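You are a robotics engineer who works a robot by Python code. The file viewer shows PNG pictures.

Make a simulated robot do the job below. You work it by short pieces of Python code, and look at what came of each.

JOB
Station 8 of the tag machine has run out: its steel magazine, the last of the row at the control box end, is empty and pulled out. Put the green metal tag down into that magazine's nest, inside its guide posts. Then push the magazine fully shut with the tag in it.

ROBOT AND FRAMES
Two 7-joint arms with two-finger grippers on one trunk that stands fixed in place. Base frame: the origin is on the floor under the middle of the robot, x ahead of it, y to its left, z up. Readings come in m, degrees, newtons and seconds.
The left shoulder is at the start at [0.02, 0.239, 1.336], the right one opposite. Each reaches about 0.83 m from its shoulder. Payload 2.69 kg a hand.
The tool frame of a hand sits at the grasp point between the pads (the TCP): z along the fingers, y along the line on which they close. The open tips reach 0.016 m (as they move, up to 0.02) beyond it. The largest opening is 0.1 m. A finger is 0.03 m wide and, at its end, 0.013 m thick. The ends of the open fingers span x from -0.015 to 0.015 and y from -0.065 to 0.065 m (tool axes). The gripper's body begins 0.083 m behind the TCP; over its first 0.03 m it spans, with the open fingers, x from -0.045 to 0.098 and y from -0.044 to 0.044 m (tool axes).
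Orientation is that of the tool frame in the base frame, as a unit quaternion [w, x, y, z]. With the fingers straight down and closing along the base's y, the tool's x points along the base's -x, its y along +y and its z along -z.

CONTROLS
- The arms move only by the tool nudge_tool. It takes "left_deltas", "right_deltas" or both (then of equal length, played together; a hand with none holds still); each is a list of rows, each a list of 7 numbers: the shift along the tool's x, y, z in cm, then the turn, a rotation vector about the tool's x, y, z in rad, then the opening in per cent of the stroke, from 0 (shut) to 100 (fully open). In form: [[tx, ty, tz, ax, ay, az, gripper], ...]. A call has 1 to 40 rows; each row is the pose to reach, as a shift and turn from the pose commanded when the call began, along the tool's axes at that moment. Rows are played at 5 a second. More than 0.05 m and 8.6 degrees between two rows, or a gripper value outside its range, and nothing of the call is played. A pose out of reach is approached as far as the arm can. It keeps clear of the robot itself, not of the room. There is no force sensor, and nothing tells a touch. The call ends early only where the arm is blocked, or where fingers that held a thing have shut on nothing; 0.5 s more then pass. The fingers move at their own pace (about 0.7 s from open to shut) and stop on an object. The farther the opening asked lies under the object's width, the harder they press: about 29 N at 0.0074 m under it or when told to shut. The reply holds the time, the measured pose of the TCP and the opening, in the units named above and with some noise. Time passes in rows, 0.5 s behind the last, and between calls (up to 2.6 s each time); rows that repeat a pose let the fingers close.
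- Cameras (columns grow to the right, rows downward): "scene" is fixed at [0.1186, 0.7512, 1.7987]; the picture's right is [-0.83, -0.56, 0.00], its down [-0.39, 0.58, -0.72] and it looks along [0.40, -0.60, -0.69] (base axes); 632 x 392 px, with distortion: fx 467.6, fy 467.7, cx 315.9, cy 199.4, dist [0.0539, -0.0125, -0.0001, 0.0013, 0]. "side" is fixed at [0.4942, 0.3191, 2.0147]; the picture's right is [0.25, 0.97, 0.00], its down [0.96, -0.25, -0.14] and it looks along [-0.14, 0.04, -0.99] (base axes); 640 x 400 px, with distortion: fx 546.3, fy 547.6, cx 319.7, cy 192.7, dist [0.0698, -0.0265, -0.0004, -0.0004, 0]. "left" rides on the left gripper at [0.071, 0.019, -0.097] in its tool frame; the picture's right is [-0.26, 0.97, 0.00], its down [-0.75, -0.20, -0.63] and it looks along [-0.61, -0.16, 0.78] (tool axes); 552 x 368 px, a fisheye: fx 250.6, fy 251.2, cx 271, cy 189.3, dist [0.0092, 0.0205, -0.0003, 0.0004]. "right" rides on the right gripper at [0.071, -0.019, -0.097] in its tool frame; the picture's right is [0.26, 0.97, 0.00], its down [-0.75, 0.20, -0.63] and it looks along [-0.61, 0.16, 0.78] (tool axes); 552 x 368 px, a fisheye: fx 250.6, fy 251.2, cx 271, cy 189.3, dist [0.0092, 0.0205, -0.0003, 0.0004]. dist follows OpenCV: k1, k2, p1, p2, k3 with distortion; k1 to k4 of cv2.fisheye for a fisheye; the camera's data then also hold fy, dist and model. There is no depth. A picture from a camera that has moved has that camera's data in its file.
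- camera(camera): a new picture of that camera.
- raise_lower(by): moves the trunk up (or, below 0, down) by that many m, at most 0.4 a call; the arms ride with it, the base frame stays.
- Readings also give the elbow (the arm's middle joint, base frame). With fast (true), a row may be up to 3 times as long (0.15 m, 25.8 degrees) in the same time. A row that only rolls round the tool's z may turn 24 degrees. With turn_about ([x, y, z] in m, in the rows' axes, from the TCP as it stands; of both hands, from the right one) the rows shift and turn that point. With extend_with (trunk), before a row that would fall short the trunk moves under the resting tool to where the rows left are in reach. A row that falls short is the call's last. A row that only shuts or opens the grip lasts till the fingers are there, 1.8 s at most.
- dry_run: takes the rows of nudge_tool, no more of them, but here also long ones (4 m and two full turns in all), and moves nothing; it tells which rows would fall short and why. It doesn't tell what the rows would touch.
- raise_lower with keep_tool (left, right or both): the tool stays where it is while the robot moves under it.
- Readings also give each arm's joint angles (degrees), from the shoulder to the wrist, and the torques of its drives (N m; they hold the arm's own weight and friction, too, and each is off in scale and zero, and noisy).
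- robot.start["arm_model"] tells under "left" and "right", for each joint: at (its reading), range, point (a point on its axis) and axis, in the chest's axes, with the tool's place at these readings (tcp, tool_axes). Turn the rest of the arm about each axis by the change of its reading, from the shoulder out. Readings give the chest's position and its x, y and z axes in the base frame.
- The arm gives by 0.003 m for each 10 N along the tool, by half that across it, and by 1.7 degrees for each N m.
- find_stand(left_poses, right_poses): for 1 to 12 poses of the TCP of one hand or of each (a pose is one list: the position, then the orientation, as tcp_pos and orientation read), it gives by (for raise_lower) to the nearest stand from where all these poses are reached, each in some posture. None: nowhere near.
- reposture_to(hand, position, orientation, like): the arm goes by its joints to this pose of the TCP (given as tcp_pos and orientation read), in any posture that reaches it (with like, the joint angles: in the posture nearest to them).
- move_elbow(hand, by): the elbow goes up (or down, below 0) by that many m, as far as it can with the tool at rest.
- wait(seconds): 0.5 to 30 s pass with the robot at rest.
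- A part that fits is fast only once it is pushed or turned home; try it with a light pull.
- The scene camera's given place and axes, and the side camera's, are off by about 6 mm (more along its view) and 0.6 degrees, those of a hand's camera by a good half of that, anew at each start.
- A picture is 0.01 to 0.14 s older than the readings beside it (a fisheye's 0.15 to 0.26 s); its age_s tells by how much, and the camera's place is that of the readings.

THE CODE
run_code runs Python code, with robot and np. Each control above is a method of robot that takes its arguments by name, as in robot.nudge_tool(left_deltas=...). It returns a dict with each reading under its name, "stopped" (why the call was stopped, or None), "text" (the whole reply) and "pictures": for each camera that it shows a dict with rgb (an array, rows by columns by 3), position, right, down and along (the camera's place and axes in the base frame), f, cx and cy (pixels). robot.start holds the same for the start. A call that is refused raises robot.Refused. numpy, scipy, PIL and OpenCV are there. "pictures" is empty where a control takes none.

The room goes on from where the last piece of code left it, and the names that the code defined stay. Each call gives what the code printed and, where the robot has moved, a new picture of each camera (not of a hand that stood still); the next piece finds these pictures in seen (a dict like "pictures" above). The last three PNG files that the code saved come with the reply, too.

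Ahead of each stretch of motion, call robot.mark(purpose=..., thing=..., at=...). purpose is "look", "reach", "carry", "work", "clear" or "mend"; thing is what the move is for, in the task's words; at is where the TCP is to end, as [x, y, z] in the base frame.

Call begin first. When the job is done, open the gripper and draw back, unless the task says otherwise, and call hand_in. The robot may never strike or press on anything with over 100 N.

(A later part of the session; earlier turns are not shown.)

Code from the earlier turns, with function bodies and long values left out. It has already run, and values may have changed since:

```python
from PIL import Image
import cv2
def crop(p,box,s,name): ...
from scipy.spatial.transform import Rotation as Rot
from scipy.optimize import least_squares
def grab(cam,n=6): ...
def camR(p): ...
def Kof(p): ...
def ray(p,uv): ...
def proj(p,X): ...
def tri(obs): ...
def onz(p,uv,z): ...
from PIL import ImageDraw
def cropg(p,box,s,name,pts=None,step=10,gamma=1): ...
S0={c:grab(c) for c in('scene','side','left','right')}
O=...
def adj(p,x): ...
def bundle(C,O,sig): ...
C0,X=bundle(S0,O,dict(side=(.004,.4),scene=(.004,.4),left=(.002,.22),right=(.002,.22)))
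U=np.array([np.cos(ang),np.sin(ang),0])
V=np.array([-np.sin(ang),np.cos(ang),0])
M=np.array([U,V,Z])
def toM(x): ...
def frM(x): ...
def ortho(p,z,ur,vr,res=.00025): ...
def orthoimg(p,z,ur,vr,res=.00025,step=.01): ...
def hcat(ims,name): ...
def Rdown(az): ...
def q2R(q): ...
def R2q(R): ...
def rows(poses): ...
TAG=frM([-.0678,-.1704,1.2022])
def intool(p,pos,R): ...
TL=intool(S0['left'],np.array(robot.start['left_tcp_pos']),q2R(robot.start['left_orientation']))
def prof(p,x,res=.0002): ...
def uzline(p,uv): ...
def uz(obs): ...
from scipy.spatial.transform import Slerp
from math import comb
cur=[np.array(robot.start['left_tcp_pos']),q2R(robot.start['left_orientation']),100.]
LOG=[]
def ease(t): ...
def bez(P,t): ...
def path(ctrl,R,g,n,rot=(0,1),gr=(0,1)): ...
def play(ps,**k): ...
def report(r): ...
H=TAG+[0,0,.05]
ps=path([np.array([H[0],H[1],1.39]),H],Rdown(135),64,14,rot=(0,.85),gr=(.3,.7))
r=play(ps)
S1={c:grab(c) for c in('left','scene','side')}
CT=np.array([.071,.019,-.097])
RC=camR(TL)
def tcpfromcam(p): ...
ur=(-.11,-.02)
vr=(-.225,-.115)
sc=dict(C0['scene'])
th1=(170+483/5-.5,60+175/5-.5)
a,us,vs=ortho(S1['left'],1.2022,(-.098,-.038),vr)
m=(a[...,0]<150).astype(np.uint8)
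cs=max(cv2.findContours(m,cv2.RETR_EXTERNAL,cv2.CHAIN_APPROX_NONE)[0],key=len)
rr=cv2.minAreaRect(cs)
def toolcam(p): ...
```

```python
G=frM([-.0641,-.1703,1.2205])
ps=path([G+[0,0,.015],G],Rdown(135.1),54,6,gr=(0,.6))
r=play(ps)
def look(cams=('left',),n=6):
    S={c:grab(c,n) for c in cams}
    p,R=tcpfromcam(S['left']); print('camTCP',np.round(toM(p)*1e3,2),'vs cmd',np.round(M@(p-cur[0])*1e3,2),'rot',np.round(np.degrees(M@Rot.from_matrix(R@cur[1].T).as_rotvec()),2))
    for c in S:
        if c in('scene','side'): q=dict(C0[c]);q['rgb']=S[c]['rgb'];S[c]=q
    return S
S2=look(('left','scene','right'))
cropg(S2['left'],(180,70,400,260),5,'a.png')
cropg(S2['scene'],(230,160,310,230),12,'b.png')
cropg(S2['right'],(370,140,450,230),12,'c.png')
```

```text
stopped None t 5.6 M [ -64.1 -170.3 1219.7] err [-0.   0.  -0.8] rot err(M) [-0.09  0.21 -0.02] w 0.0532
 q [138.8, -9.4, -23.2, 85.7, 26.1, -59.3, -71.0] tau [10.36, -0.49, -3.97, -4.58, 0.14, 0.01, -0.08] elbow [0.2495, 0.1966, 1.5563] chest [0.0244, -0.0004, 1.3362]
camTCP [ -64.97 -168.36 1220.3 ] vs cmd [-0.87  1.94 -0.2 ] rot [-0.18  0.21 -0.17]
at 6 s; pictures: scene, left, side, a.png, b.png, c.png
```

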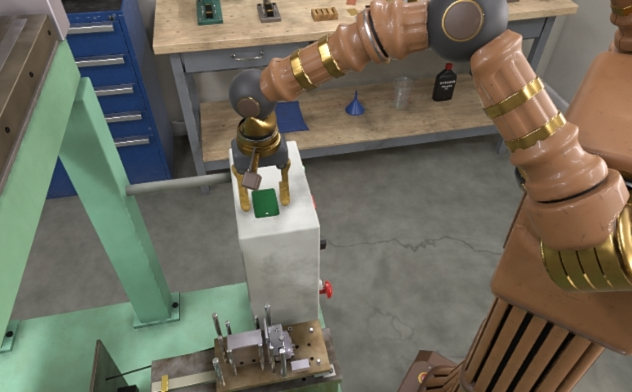

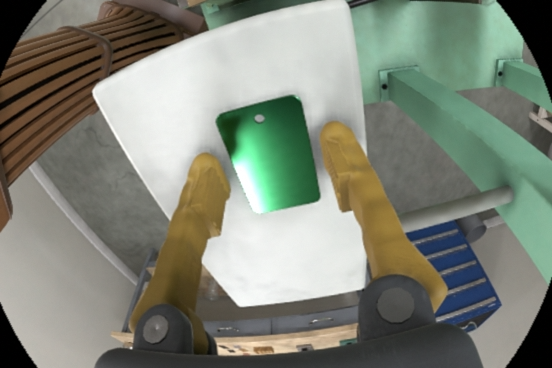

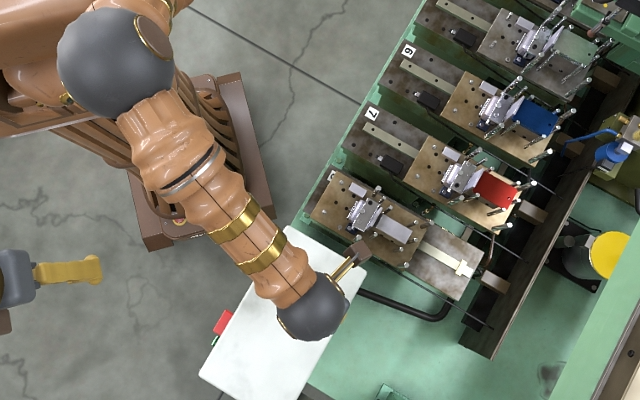

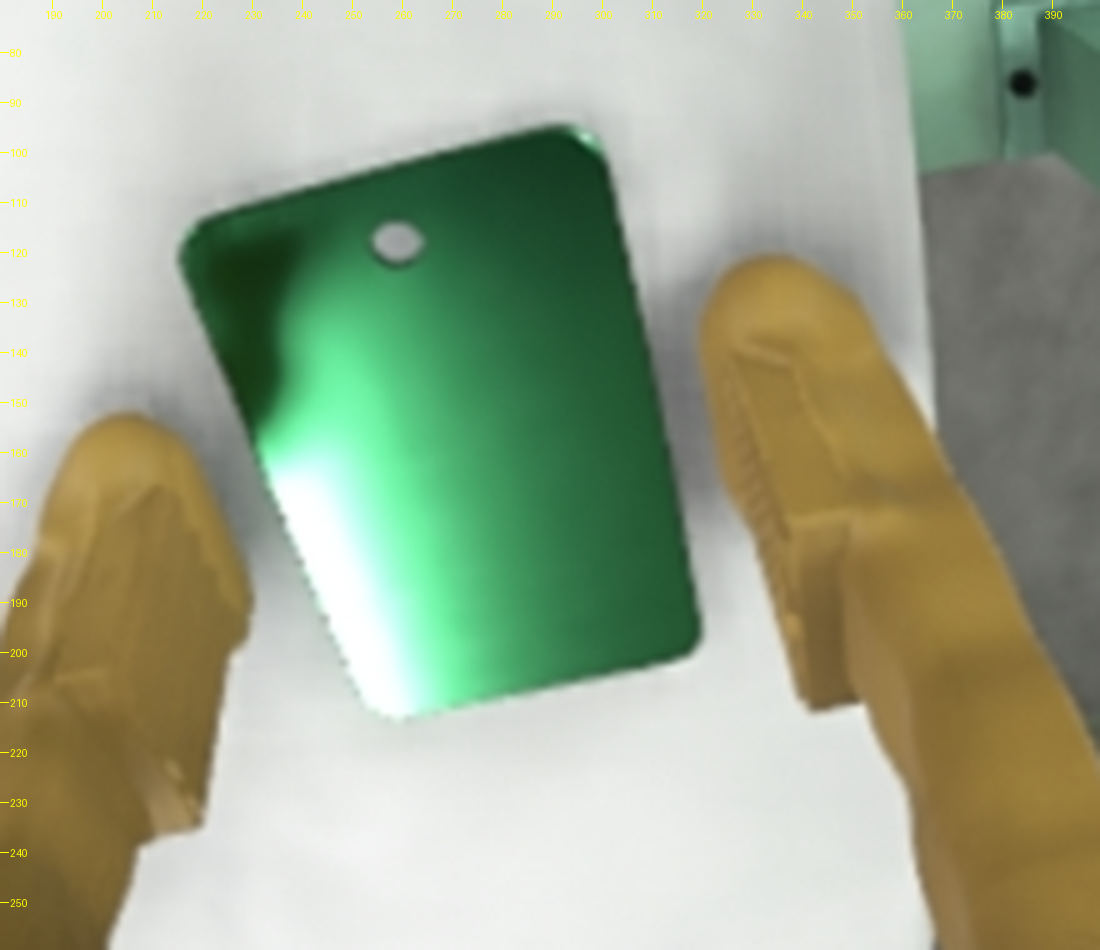

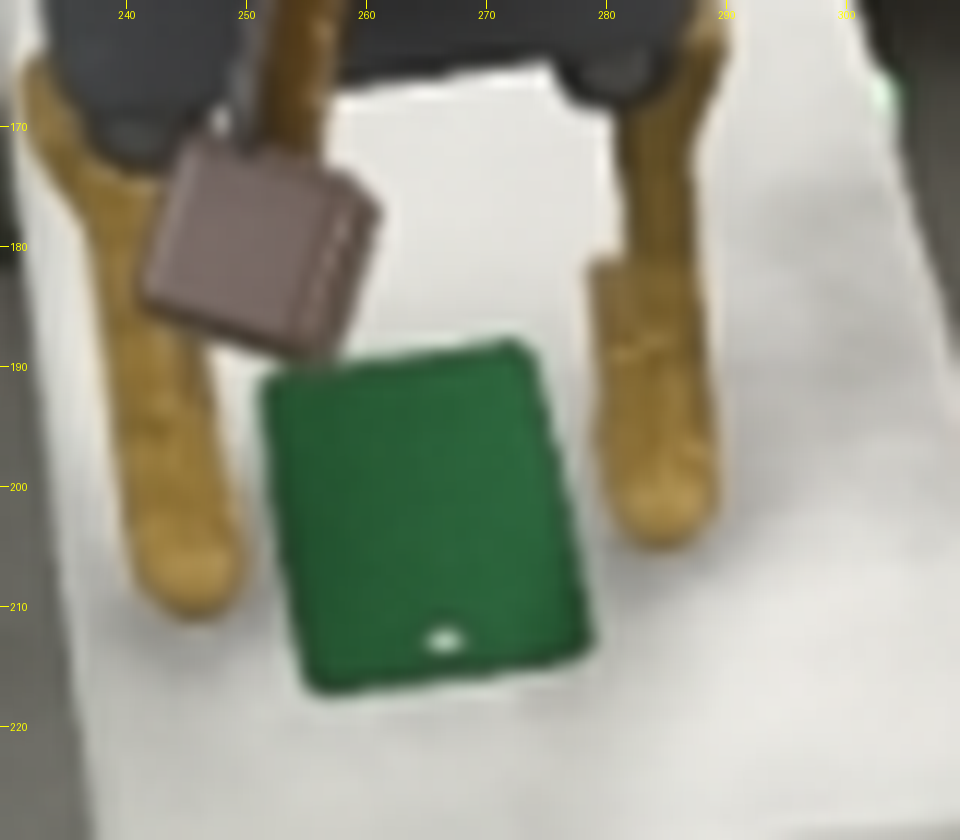

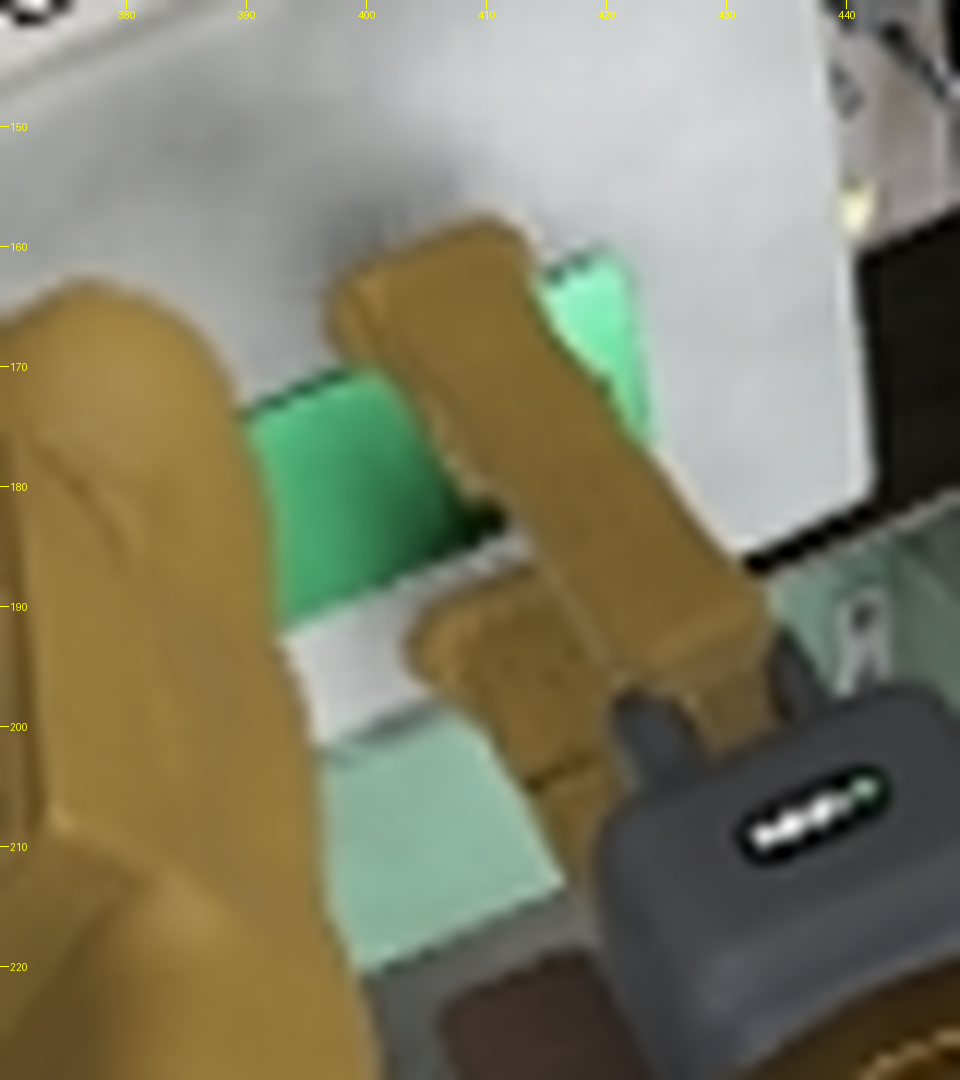

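```python
from scipy.ndimage import map_coordinates
def edgepts(p,c,R,L=.0702,W=.0442,segs=None,span=.003):
    # tag frame: x long, y wide
    out=[]
    segs=segs or [('x',1,-.014,.014),('x',-1,-.004,.014),('y',1,-.027,.027),('y',-1,.012,.027)]
    im=p['rgb'].astype(float)
    for ax,sg,a,b in segs:
        for t in np.arange(a,b+1e-6,.001):
            s=np.linspace(-span,span,61)
            loc=np.c_[sg*(L/2+s),np.full(61,t),np.zeros(61)] if ax=='x' else np.c_[np.full(61,t),sg*(W/2+s),np.zeros(61)]
            uv=proj(p,c+loc@R.T)
            val=np.stack([map_coordinates(im[...,k],[uv[:,1],uv[:,0]],order=1) for k in range(3)],1)
            g=np.linalg.norm(np.gradient(val,axis=0),axis=1); g=np.convolve(g,np.ones(5)/5,'same'); i=g.argmax()
            w=np.clip(g-.5*g[i],0,None); w[:max(0,i-10)]=0;w[i+11:]=0
            out.append((ax,sg,(w@uv)/w.sum()))
    return out
def fittag(p,c,R,L=.0702,W=.0442,tilt=False,**k):
    for it in range(2):
        E=edgepts(p,c,R,L,W,**k); D=ray(p,[e[2] for e in E])
        def mk(x): return c+x[:3],R@Rot.from_rotvec(x[3:6]).as_matrix()
        def res(x):
            cc,RR=mk(x); o=RR.T@(p['position']-cc); d=D@RR; q=o-d*(o[2]/d[:,2:3])
            return np.r_[[(sg*a[0]-L/2 if ax=='x' else sg*a[1]-W/2)*1e4 for (ax,sg,_),a in zip(E,q)],x[3:5]*(10 if tilt else 1e5)]
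        s=least_squares(res,np.zeros(6),loss='soft_l1',x_scale=.001); c,R=mk(s.x)
    print('tag',np.round(c*1e3,2),np.round(np.degrees(Rot.from_matrix(R).as_rotvec()),2),'rms',np.round(np.sqrt(np.mean(s.fun**2))/10,3))
    return c,R
for tl in(False,True):
    fittag(toolcam(S1['left']),np.array([0,.0047,.049]),np.eye(3),tilt=tl)
    fittag(toolcam(S2['left']),np.array([0,.0,.018]),np.eye(3),tilt=tl)
```

```text
tag [ 0.22  4.58 49.06] [-0.   -0.   -0.04] rms 0.108
tag [-1.47  0.95 18.87] [-0.   -0.   -0.04] rms 0.091
tag [-3.000e-02  4.620e+00  4.969e+01] [ 1.35 -0.85 -0.06] rms 0.073
tag [-1.66  0.94 19.25] [ 0.32 -0.46 -0.14] rms 0.072
at 6 s; pictures: none, as the robot has not moved
```

```python
G2=G-[0,0,.0006]-V*.0008
r=play([(G2,cur[1],48),(G2,cur[1],42),(G2,cur[1],36)])
S3=look(('left','scene'))
c3,R3=fittag(toolcam(S3['left']),np.array([-.001,.001,.0189]),np.eye(3),segs=[('x',1,-.014,.014),('x',-1,-.004,.014),('y',1,.018,.028),('y',-1,.016,.028)])
cropg(S3['left'],(180,70,400,260),5,'a.png')
cropg(S3['scene'],(230,160,310,230),12,'b.png')
```

```text
stopped None t 11.2 M [ -65.1 -170.7 1221. ] err [-1.   0.4  1.1] rot err(M) [ 0.04 -0.11  0.08] w 0.0359
 q [138.7, -9.7, -23.3, 85.4, 26.0, -59.5, -70.6] tau [9.79, 0.17, -3.61, -4.28, 0.14, -0.03, -0.08] elbow [0.2506, 0.1962, 1.5587] chest [0.0243, -0.0004, 1.3362]
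camTCP [ -63.57 -168.98 1221.65] vs cmd [0.53 2.12 1.75] rot [ 0.05  0.04 -0.07]
tag [-0.31  1.14 19.17] [-0.   -0.   -0.32] rms 0.118
at 11 s; pictures: scene, left, side, a.png, b.png
```

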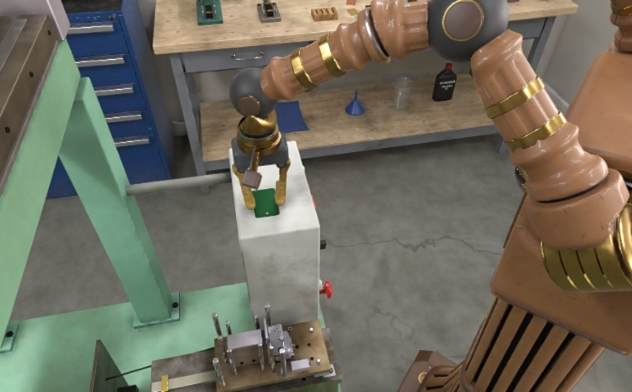

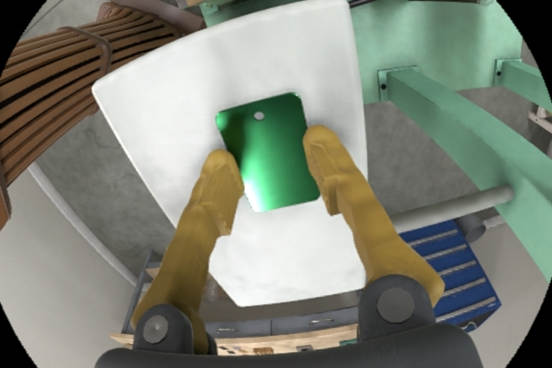

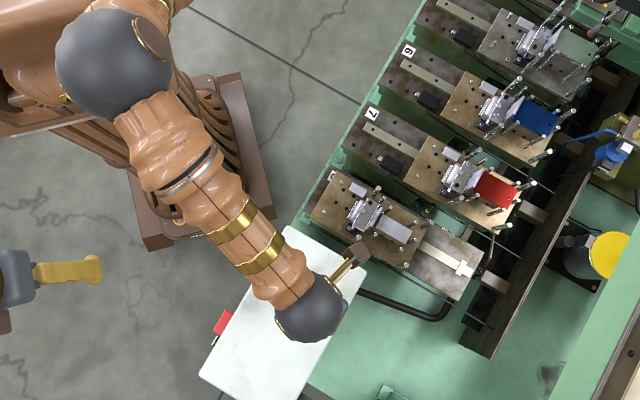

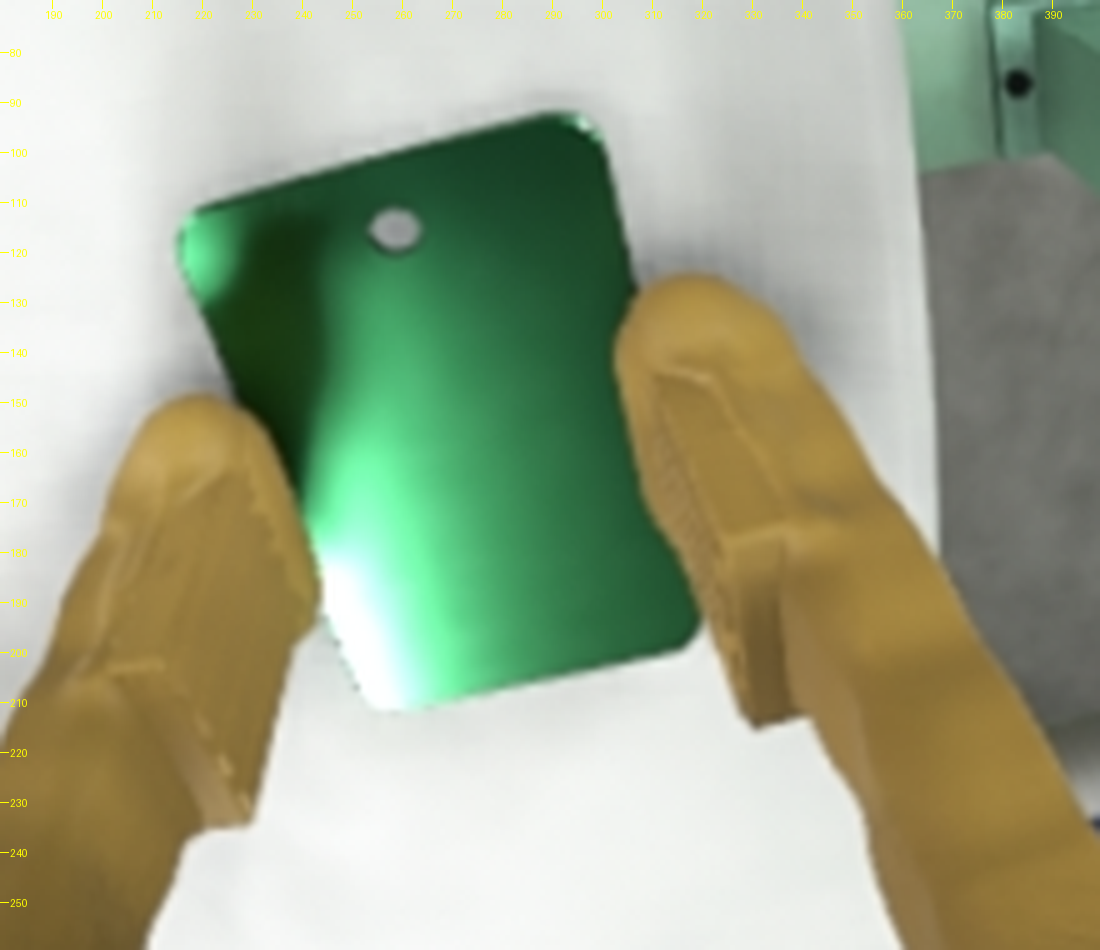

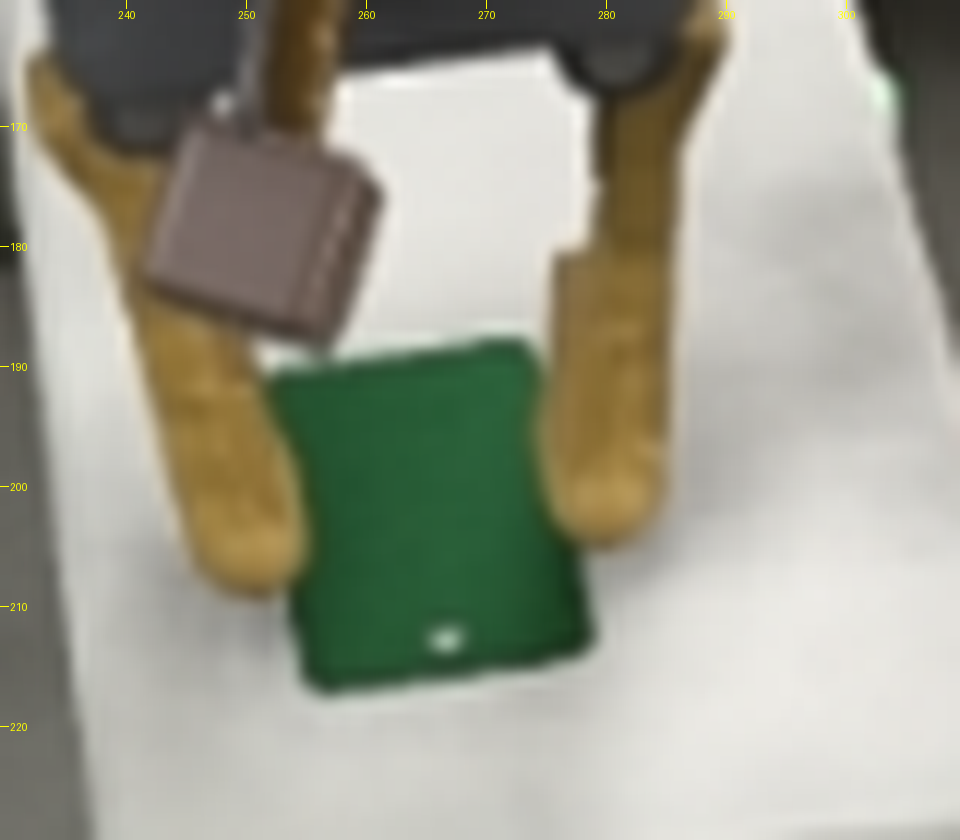

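```python
ur=(-.1,.0);vr=(-.215,-.08)
hcat([orthoimg(S['left'],1.2005,ur,vr,.0002) for S in(S1,S2,S3)],'a.png')
sc=dict(C0['scene']);sc['rgb']=S1['scene']['rgb']
hcat([orthoimg(p,1.2005,(-.06,0),(-.14,-.08),.00015) for p in(C0['side'],sc,C0['left'],C0['right'])],'b.png')
q=dict(S3['left']);q['rgb']=np.clip((q['rgb'].astype(float)-150)*2.4,0,255).astype(np.uint8)
cropg(q,(310,0,380,70),9,'t1.png');cropg(q,(80,60,150,130),9,'t2.png')
q=dict(S3['scene']);cropg(q,(225,215,265,255),12,'t3.png')
hcat([Image.open('t%d.png'%i) for i in(1,2,3)],'c.png')
import os
for i in(1,2,3): os.remove('t%d.png'%i)
```

```text
at 11 s; pictures: a.png, b.png, c.png
```

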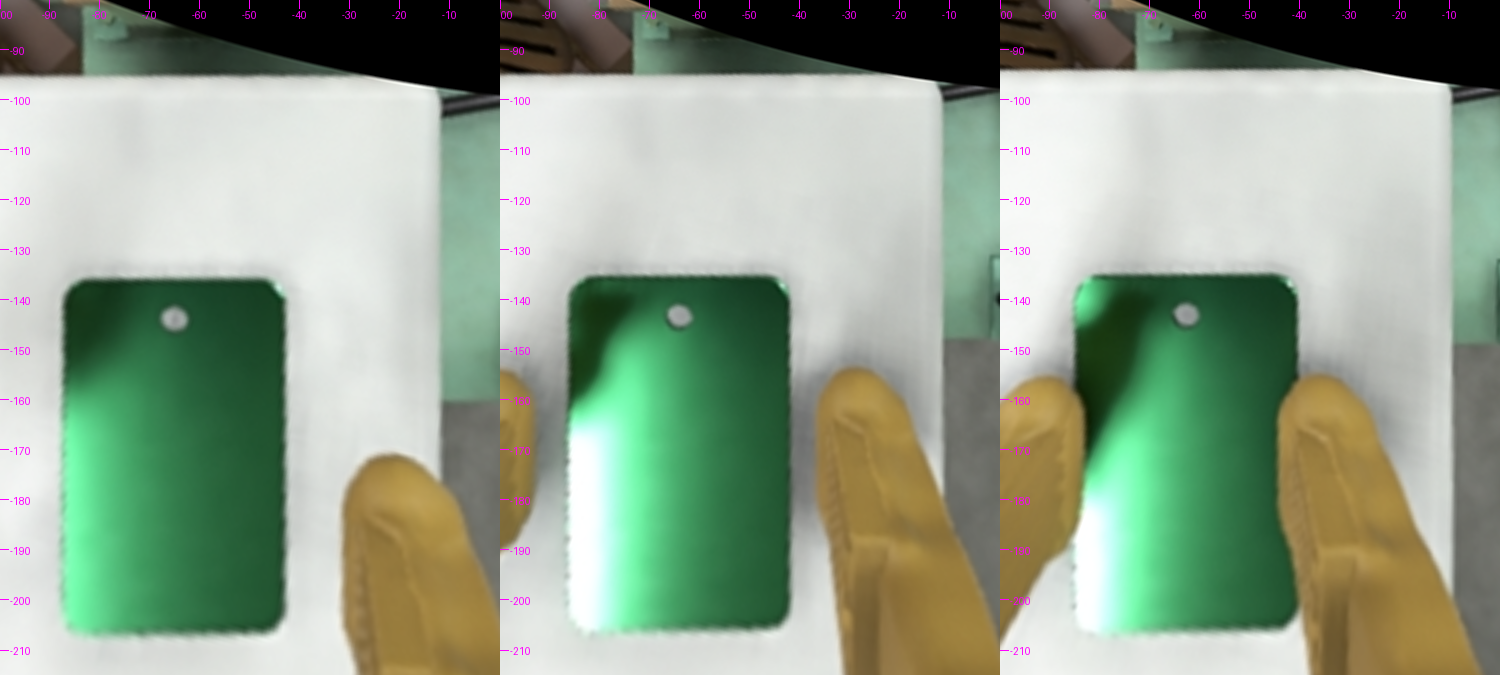

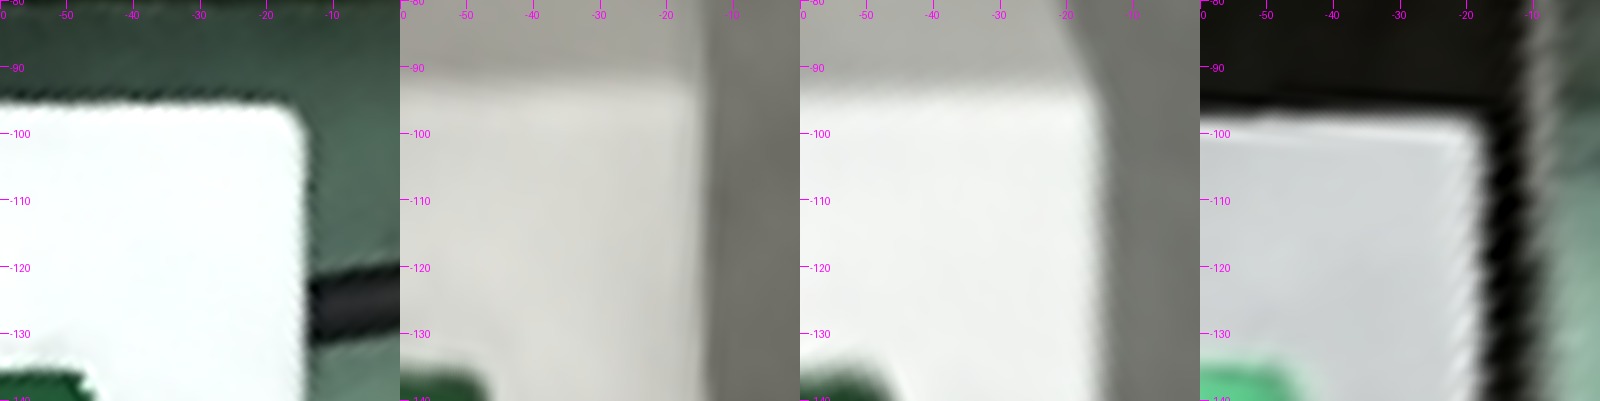

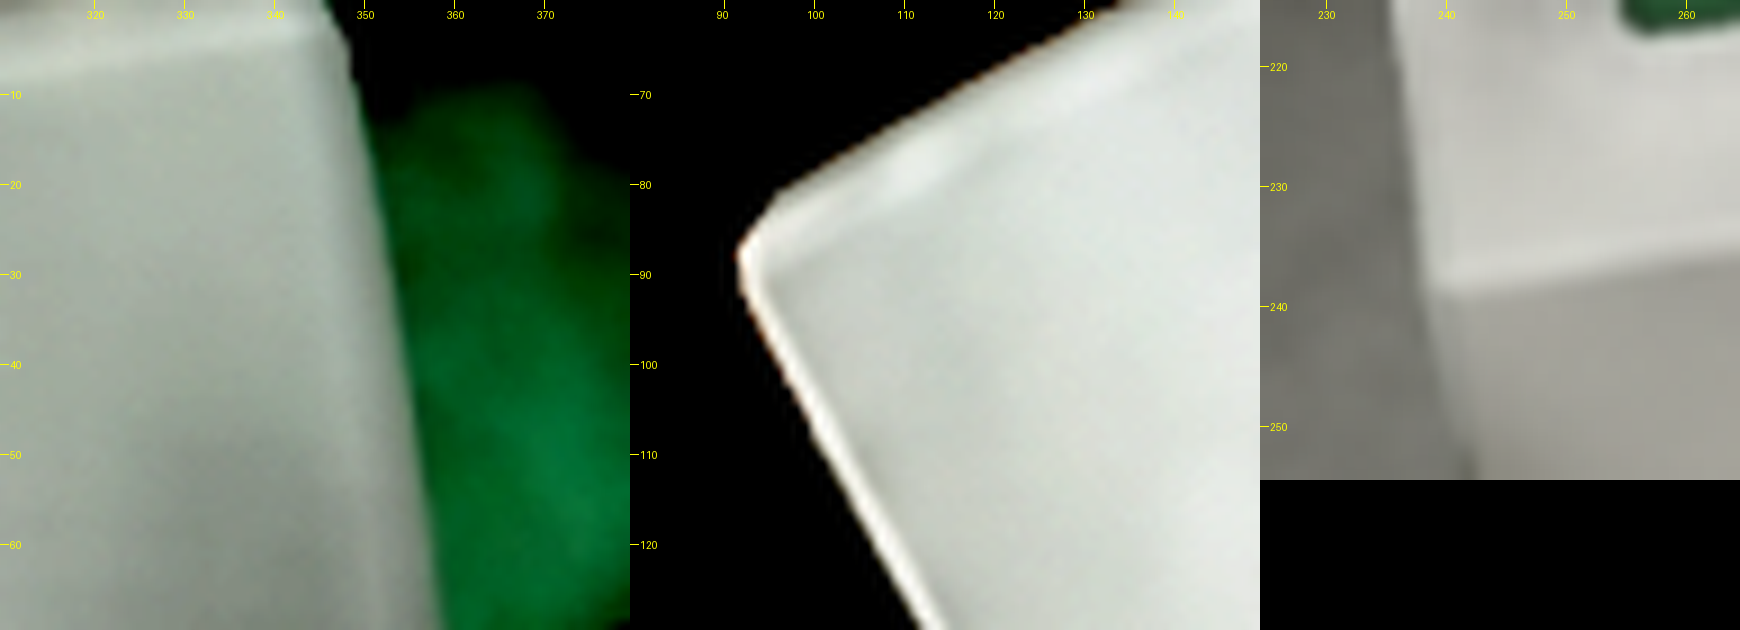

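```python
E=G2+U*.0443+V*.0672-[0,0,.0018]
robot.mark(purpose='work',thing='green metal tag',at=list(E))
G3=G2-[0,0,.0018]
pre=[(G2-[0,0,.0008],cur[1],30),(G3,cur[1],24)]
sv=list(cur); cur[0]=G3; cur[2]=24
ps=pre+path([E],Rdown(90.1),24,14)
cur[:]=sv
r=play(ps)
S4=look(('left','scene','right'))
hcat([orthoimg(S4['left'],1.2005,(-.1,.03),(-.2,-.05),.0002),orthoimg(S4['scene'],1.2005,(-.1,.03),(-.2,-.05),.0002)],'a.png')
```

```text
stopped None t 15.2 M [ -22.7 -103.7 1220.5] err [-2.9  0.2  2.4] rot err(M) [-0.34 -0.    0.06] w 0.0218
 q [142.1, 5.7, -19.1, 85.6, 9.6, -56.0, -113.6] tau [8.08, -1.15, -3.55, -3.83, -0.61, 0.02, -0.12] elbow [0.2354, 0.2791, 1.572] chest [0.0237, -0.0013, 1.337]
camTCP [ -21.87 -103.52 1220.54] vs cmd [-2.07  0.38  2.44] rot [-0.28  0.14 -0.01]
at 15 s; pictures: scene, left, side, a.png
```

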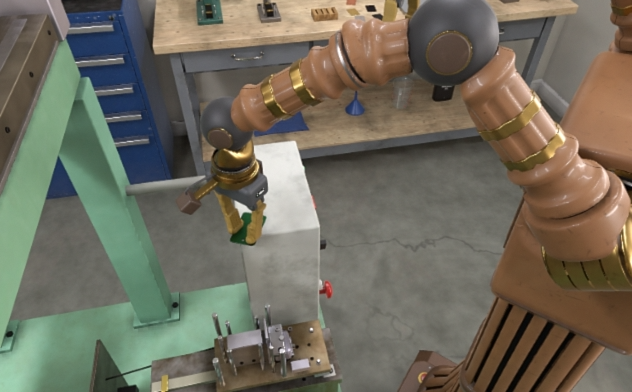

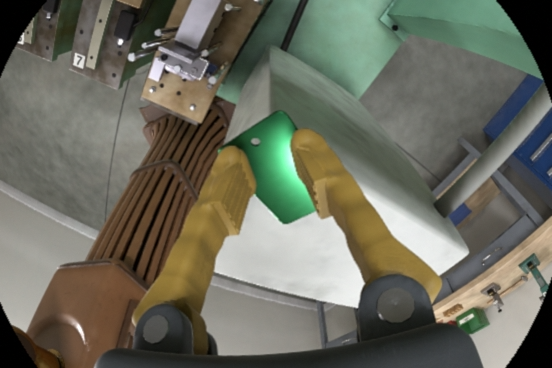

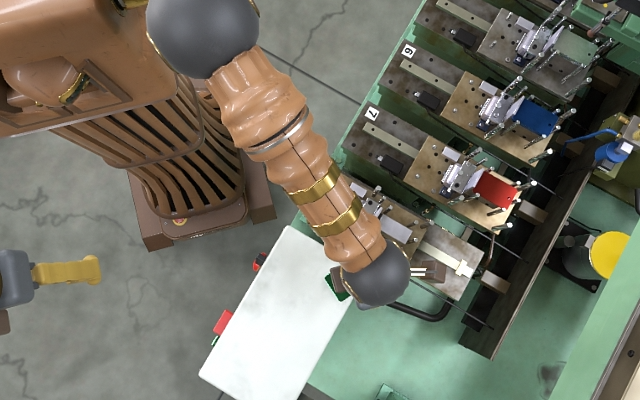

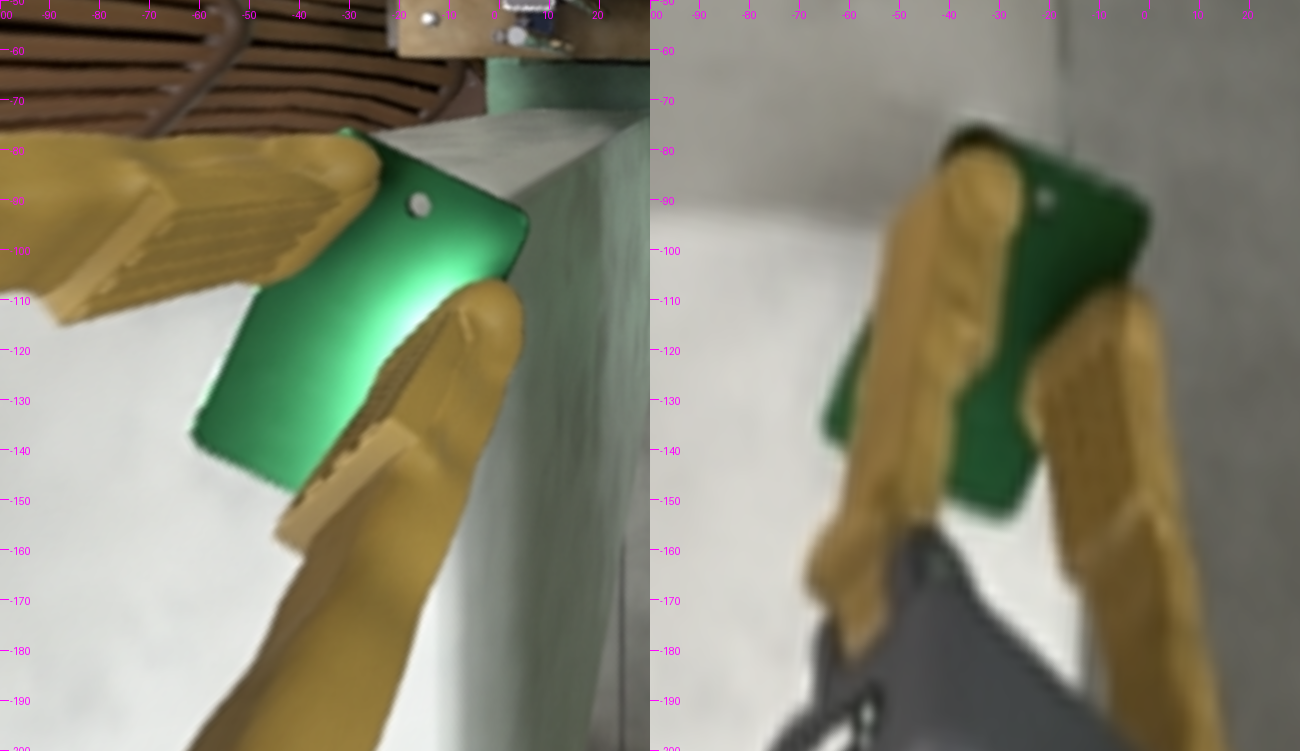

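```python
def toolortho(p,z,xr=(-.07,.06),yr=(-.06,.06),res=.00015,polys=()):
    p=toolcam(p); ys=np.arange(yr[0],yr[1],res); xs=np.arange(xr[1],xr[0],-res)
    Y,Xx=np.meshgrid(ys,xs); uv=proj(p,np.c_[Xx.ravel(),Y.ravel(),np.full(Y.size,z)]).reshape(Y.shape+(2,)).astype(np.float32)
    im=Image.fromarray(cv2.remap(p['rgb'],uv[...,0],uv[...,1],cv2.INTER_CUBIC)); d=ImageDraw.Draw(im)
    f=lambda x,y:((y-yr[0])/res,(xr[1]-x)/res)
    for k in range(-150,151,10):
        a,_=f(0,k/1e3); d.line([(a,0),(a,8)],fill=(255,0,255)); d.text((a-8,9),str(k),fill=(255,0,255))
        _,b=f(k/1e3,0); d.line([(0,b),(8,b)],fill=(255,0,255)); d.text((10,b-5),str(k),fill=(255,0,255))
    for P_ in polys: d.line([f(q[0],q[1]) for q in P_],fill=(255,0,0))
    return im
def rect(c,R,L=.0702,W=.0442): return [c+R@[a*L/2,b*W/2,0] for a,b in((1,1),(1,-1),(-1,-1),(-1,1),(1,1))]
Rz=lambda a:Rot.from_euler('z',a,degrees=True).as_matrix()
c4,R4=fittag(toolcam(S4['left']),np.array([-.012,.004,.0185]),Rz(-20),segs=[('x',1,-.008,.015),('x',-1,-.014,.003),('y',1,.022,.029),('y',-1,-.028,-.005)])
# sharp corner guess in tool frame
pc,Rc=tcpfromcam(S4['left']); cn=Rc.T@(frM([-.0115,-.095,1.2005])-pc); print(cn)
box=[cn-cur[1].T@U*.1,cn,cn-cur[1].T@V*.1]
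toolortho(S4['left'],c4[2],xr=(-.1,.05),yr=(-.1,.1),polys=[rect(c4,R4),box]).save('a.png')
cropg(S4['left'],(130,0,400,260),4.5,'b.png')
cropg(S4['scene'],(215,200,285,260),14,'c.png')
```

```text
tag [-11.9    4.63  19.11] [ -0.    -0.   -20.26] rms 0.242
[0.01346473 0.00129383 0.01997589]
at 15 s; pictures: a.png, b.png, c.png
```

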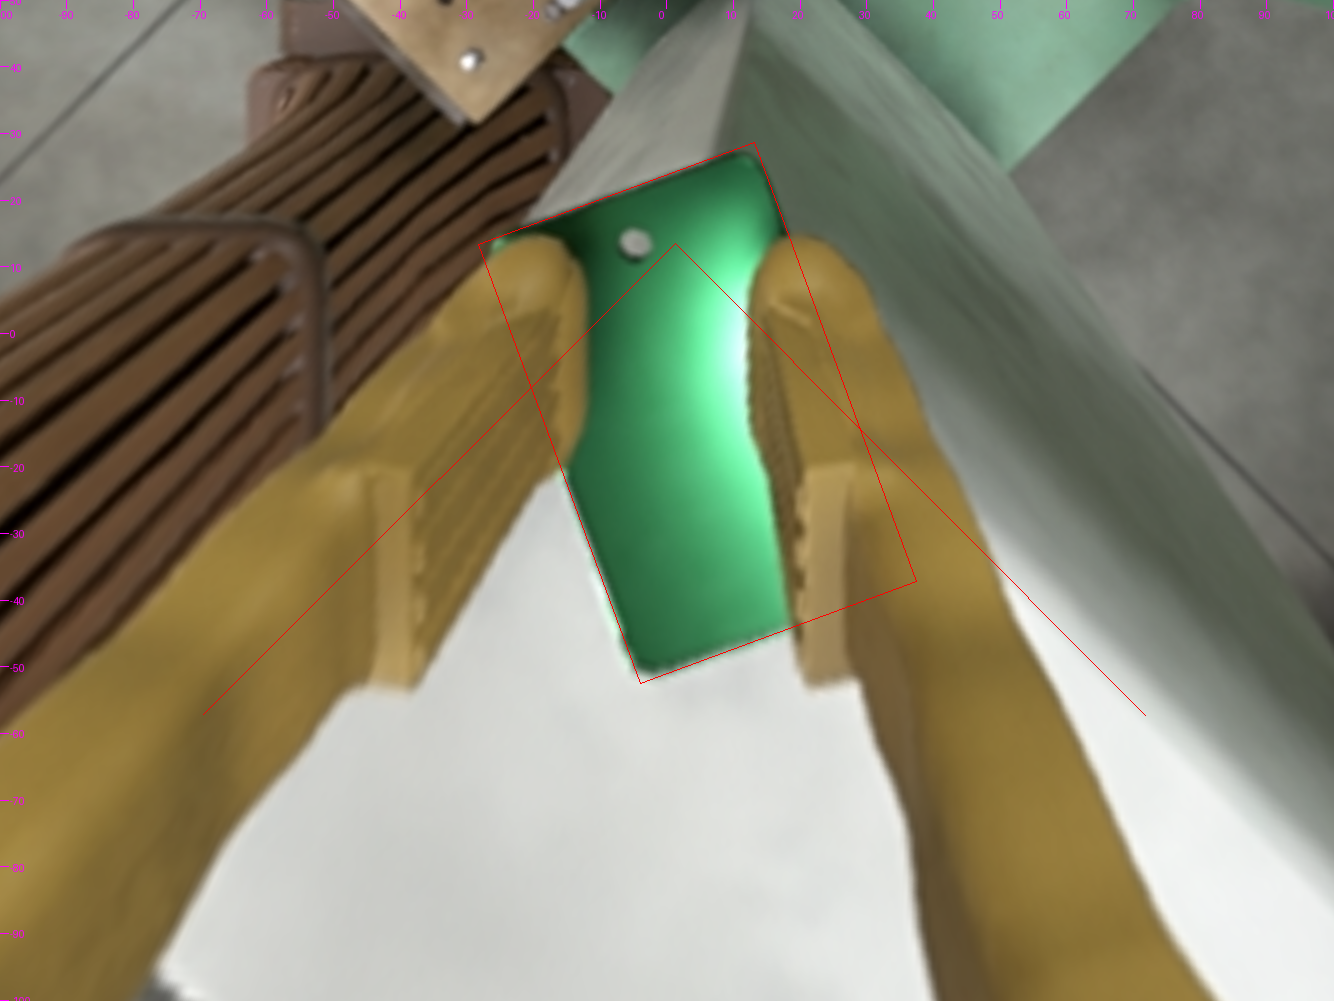

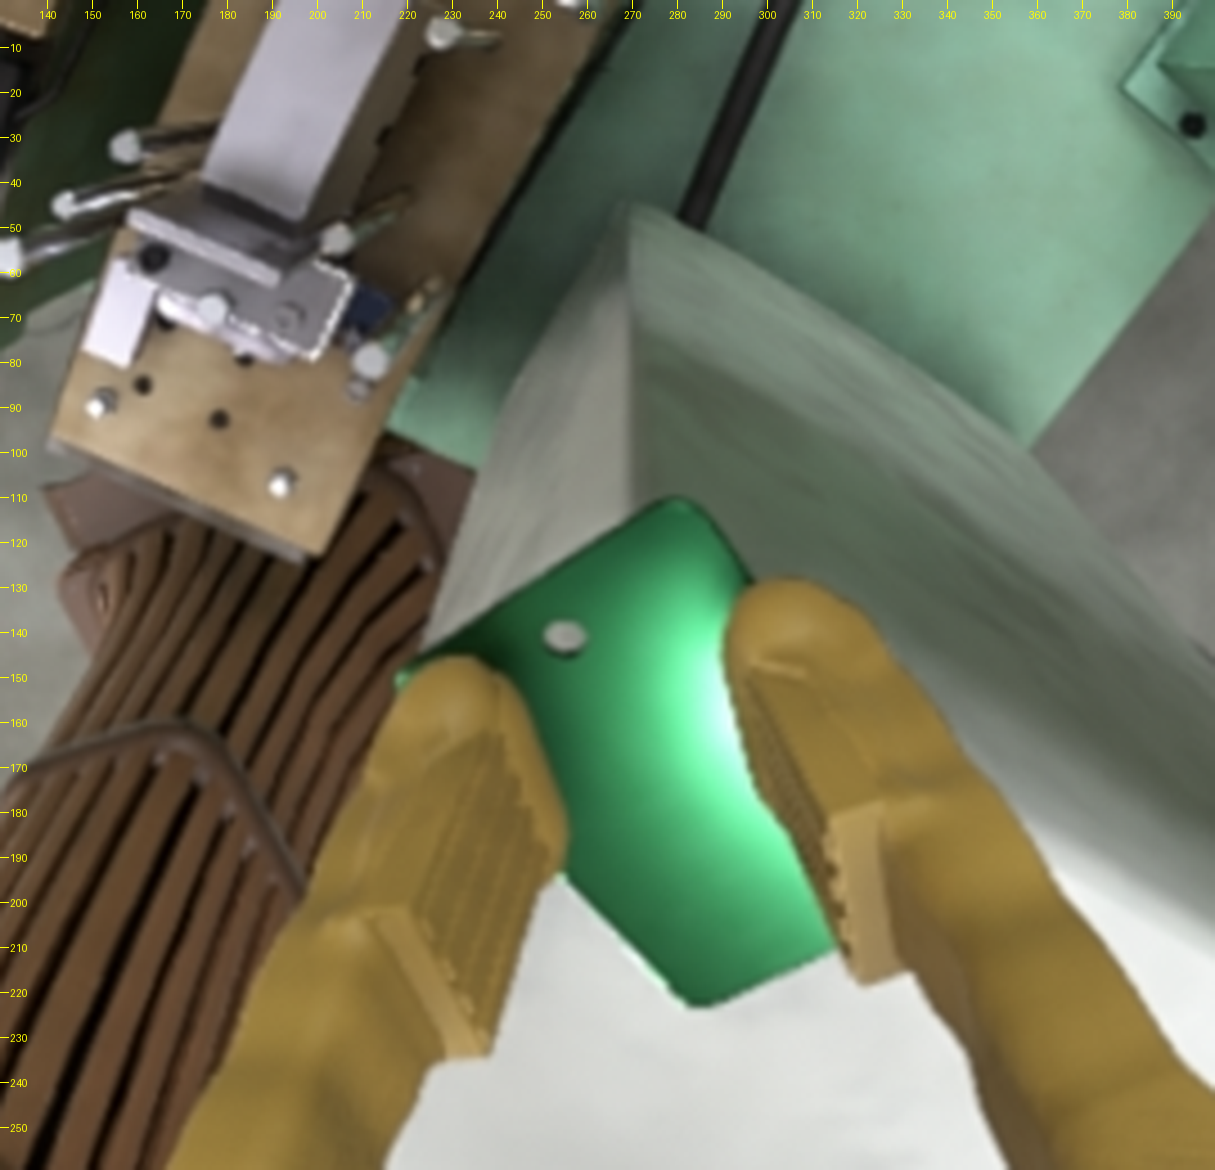

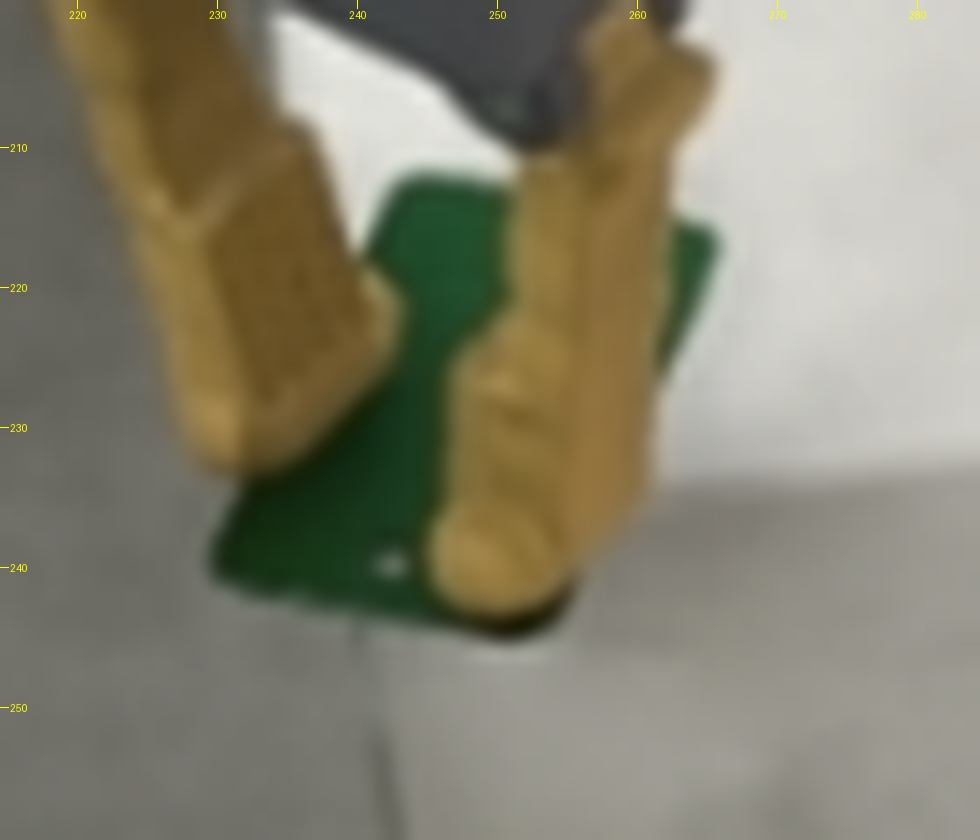

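```python
from scipy.interpolate import PchipInterpolator
def spline(keys):
    # keys: (row, M-pos mm, azimuth, grip); starts from cur
    az0=np.degrees(np.arctan2(cur[1][1,0],cur[1][0,0]))
    T=[-1,0]+[k[0] for k in keys]+[keys[-1][0]+1]
    Y=[list(toM(cur[0])*1e3)+[az0,cur[2]]]*2+[list(k[1])+[k[2],k[3]] for k in keys+[keys[-1]]]
    f=PchipInterpolator(T,np.array(Y))
    return [(frM(y[:3]/1e3),Rdown(y[3]),float(np.clip(y[4],0,100))) for y in f(np.arange(1,keys[-1][0]+1))]
a=np.radians(65.3); g1=np.array([-27.0,-115.4])+26*np.array([np.cos(a),np.sin(a)])
ps=spline([(2,(-20.3,-103.9,1227),90.1,24),(7,(g1[0],g1[1],1226),110.3,56),(11,(g1[0],g1[1],1211.5),110.3,56)])
ps+=[(ps[-1][0],ps[-1][1],47),(ps[-1][0],ps[-1][1],37)]
robot.mark(purpose='mend',thing='green metal tag',at=list(ps[-1][0]))
r=play(ps)
S5=look(('left','scene','right'))
c5,R5=fittag(toolcam(S5['left']),np.array([-.026,.001,.009]),Rz(0),segs=[('x',1,-.014,.014),('x',-1,-.014,.014),('y',1,-.028,-.008),('y',-1,-.028,-.005)])
toolortho(S5['left'],c5[2],xr=(-.1,.05),yr=(-.1,.1),polys=[rect(c5,R5)]).save('a.png')
cropg(S5['scene'],(215,200,285,270),14,'c.png')
```

```text
stopped None t 18.8 M [ -17.   -90.2 1210.5] err [-0.9  1.6 -1. ] rot err(M) [-0.19 -0.27 -0.03] w 0.042
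 q [140.2, 3.4, -24.1, 86.6, 16.0, -55.2, -99.6] tau [10.36, -3.75, -3.16, -5.58, -0.01, -0.06, -0.05] elbow [0.2458, 0.2708, 1.5688] chest [0.0228, 0.0003, 1.336]
camTCP [ -15.94  -91.23 1210.28] vs cmd [ 0.19  0.55 -1.22] rot [-0.05 -0.08 -0.08]
tag [-27.83   0.12   9.05] [ 0.    0.   -0.25] rms 0.252
at 19 s; pictures: scene, left, side, a.png, c.png
```

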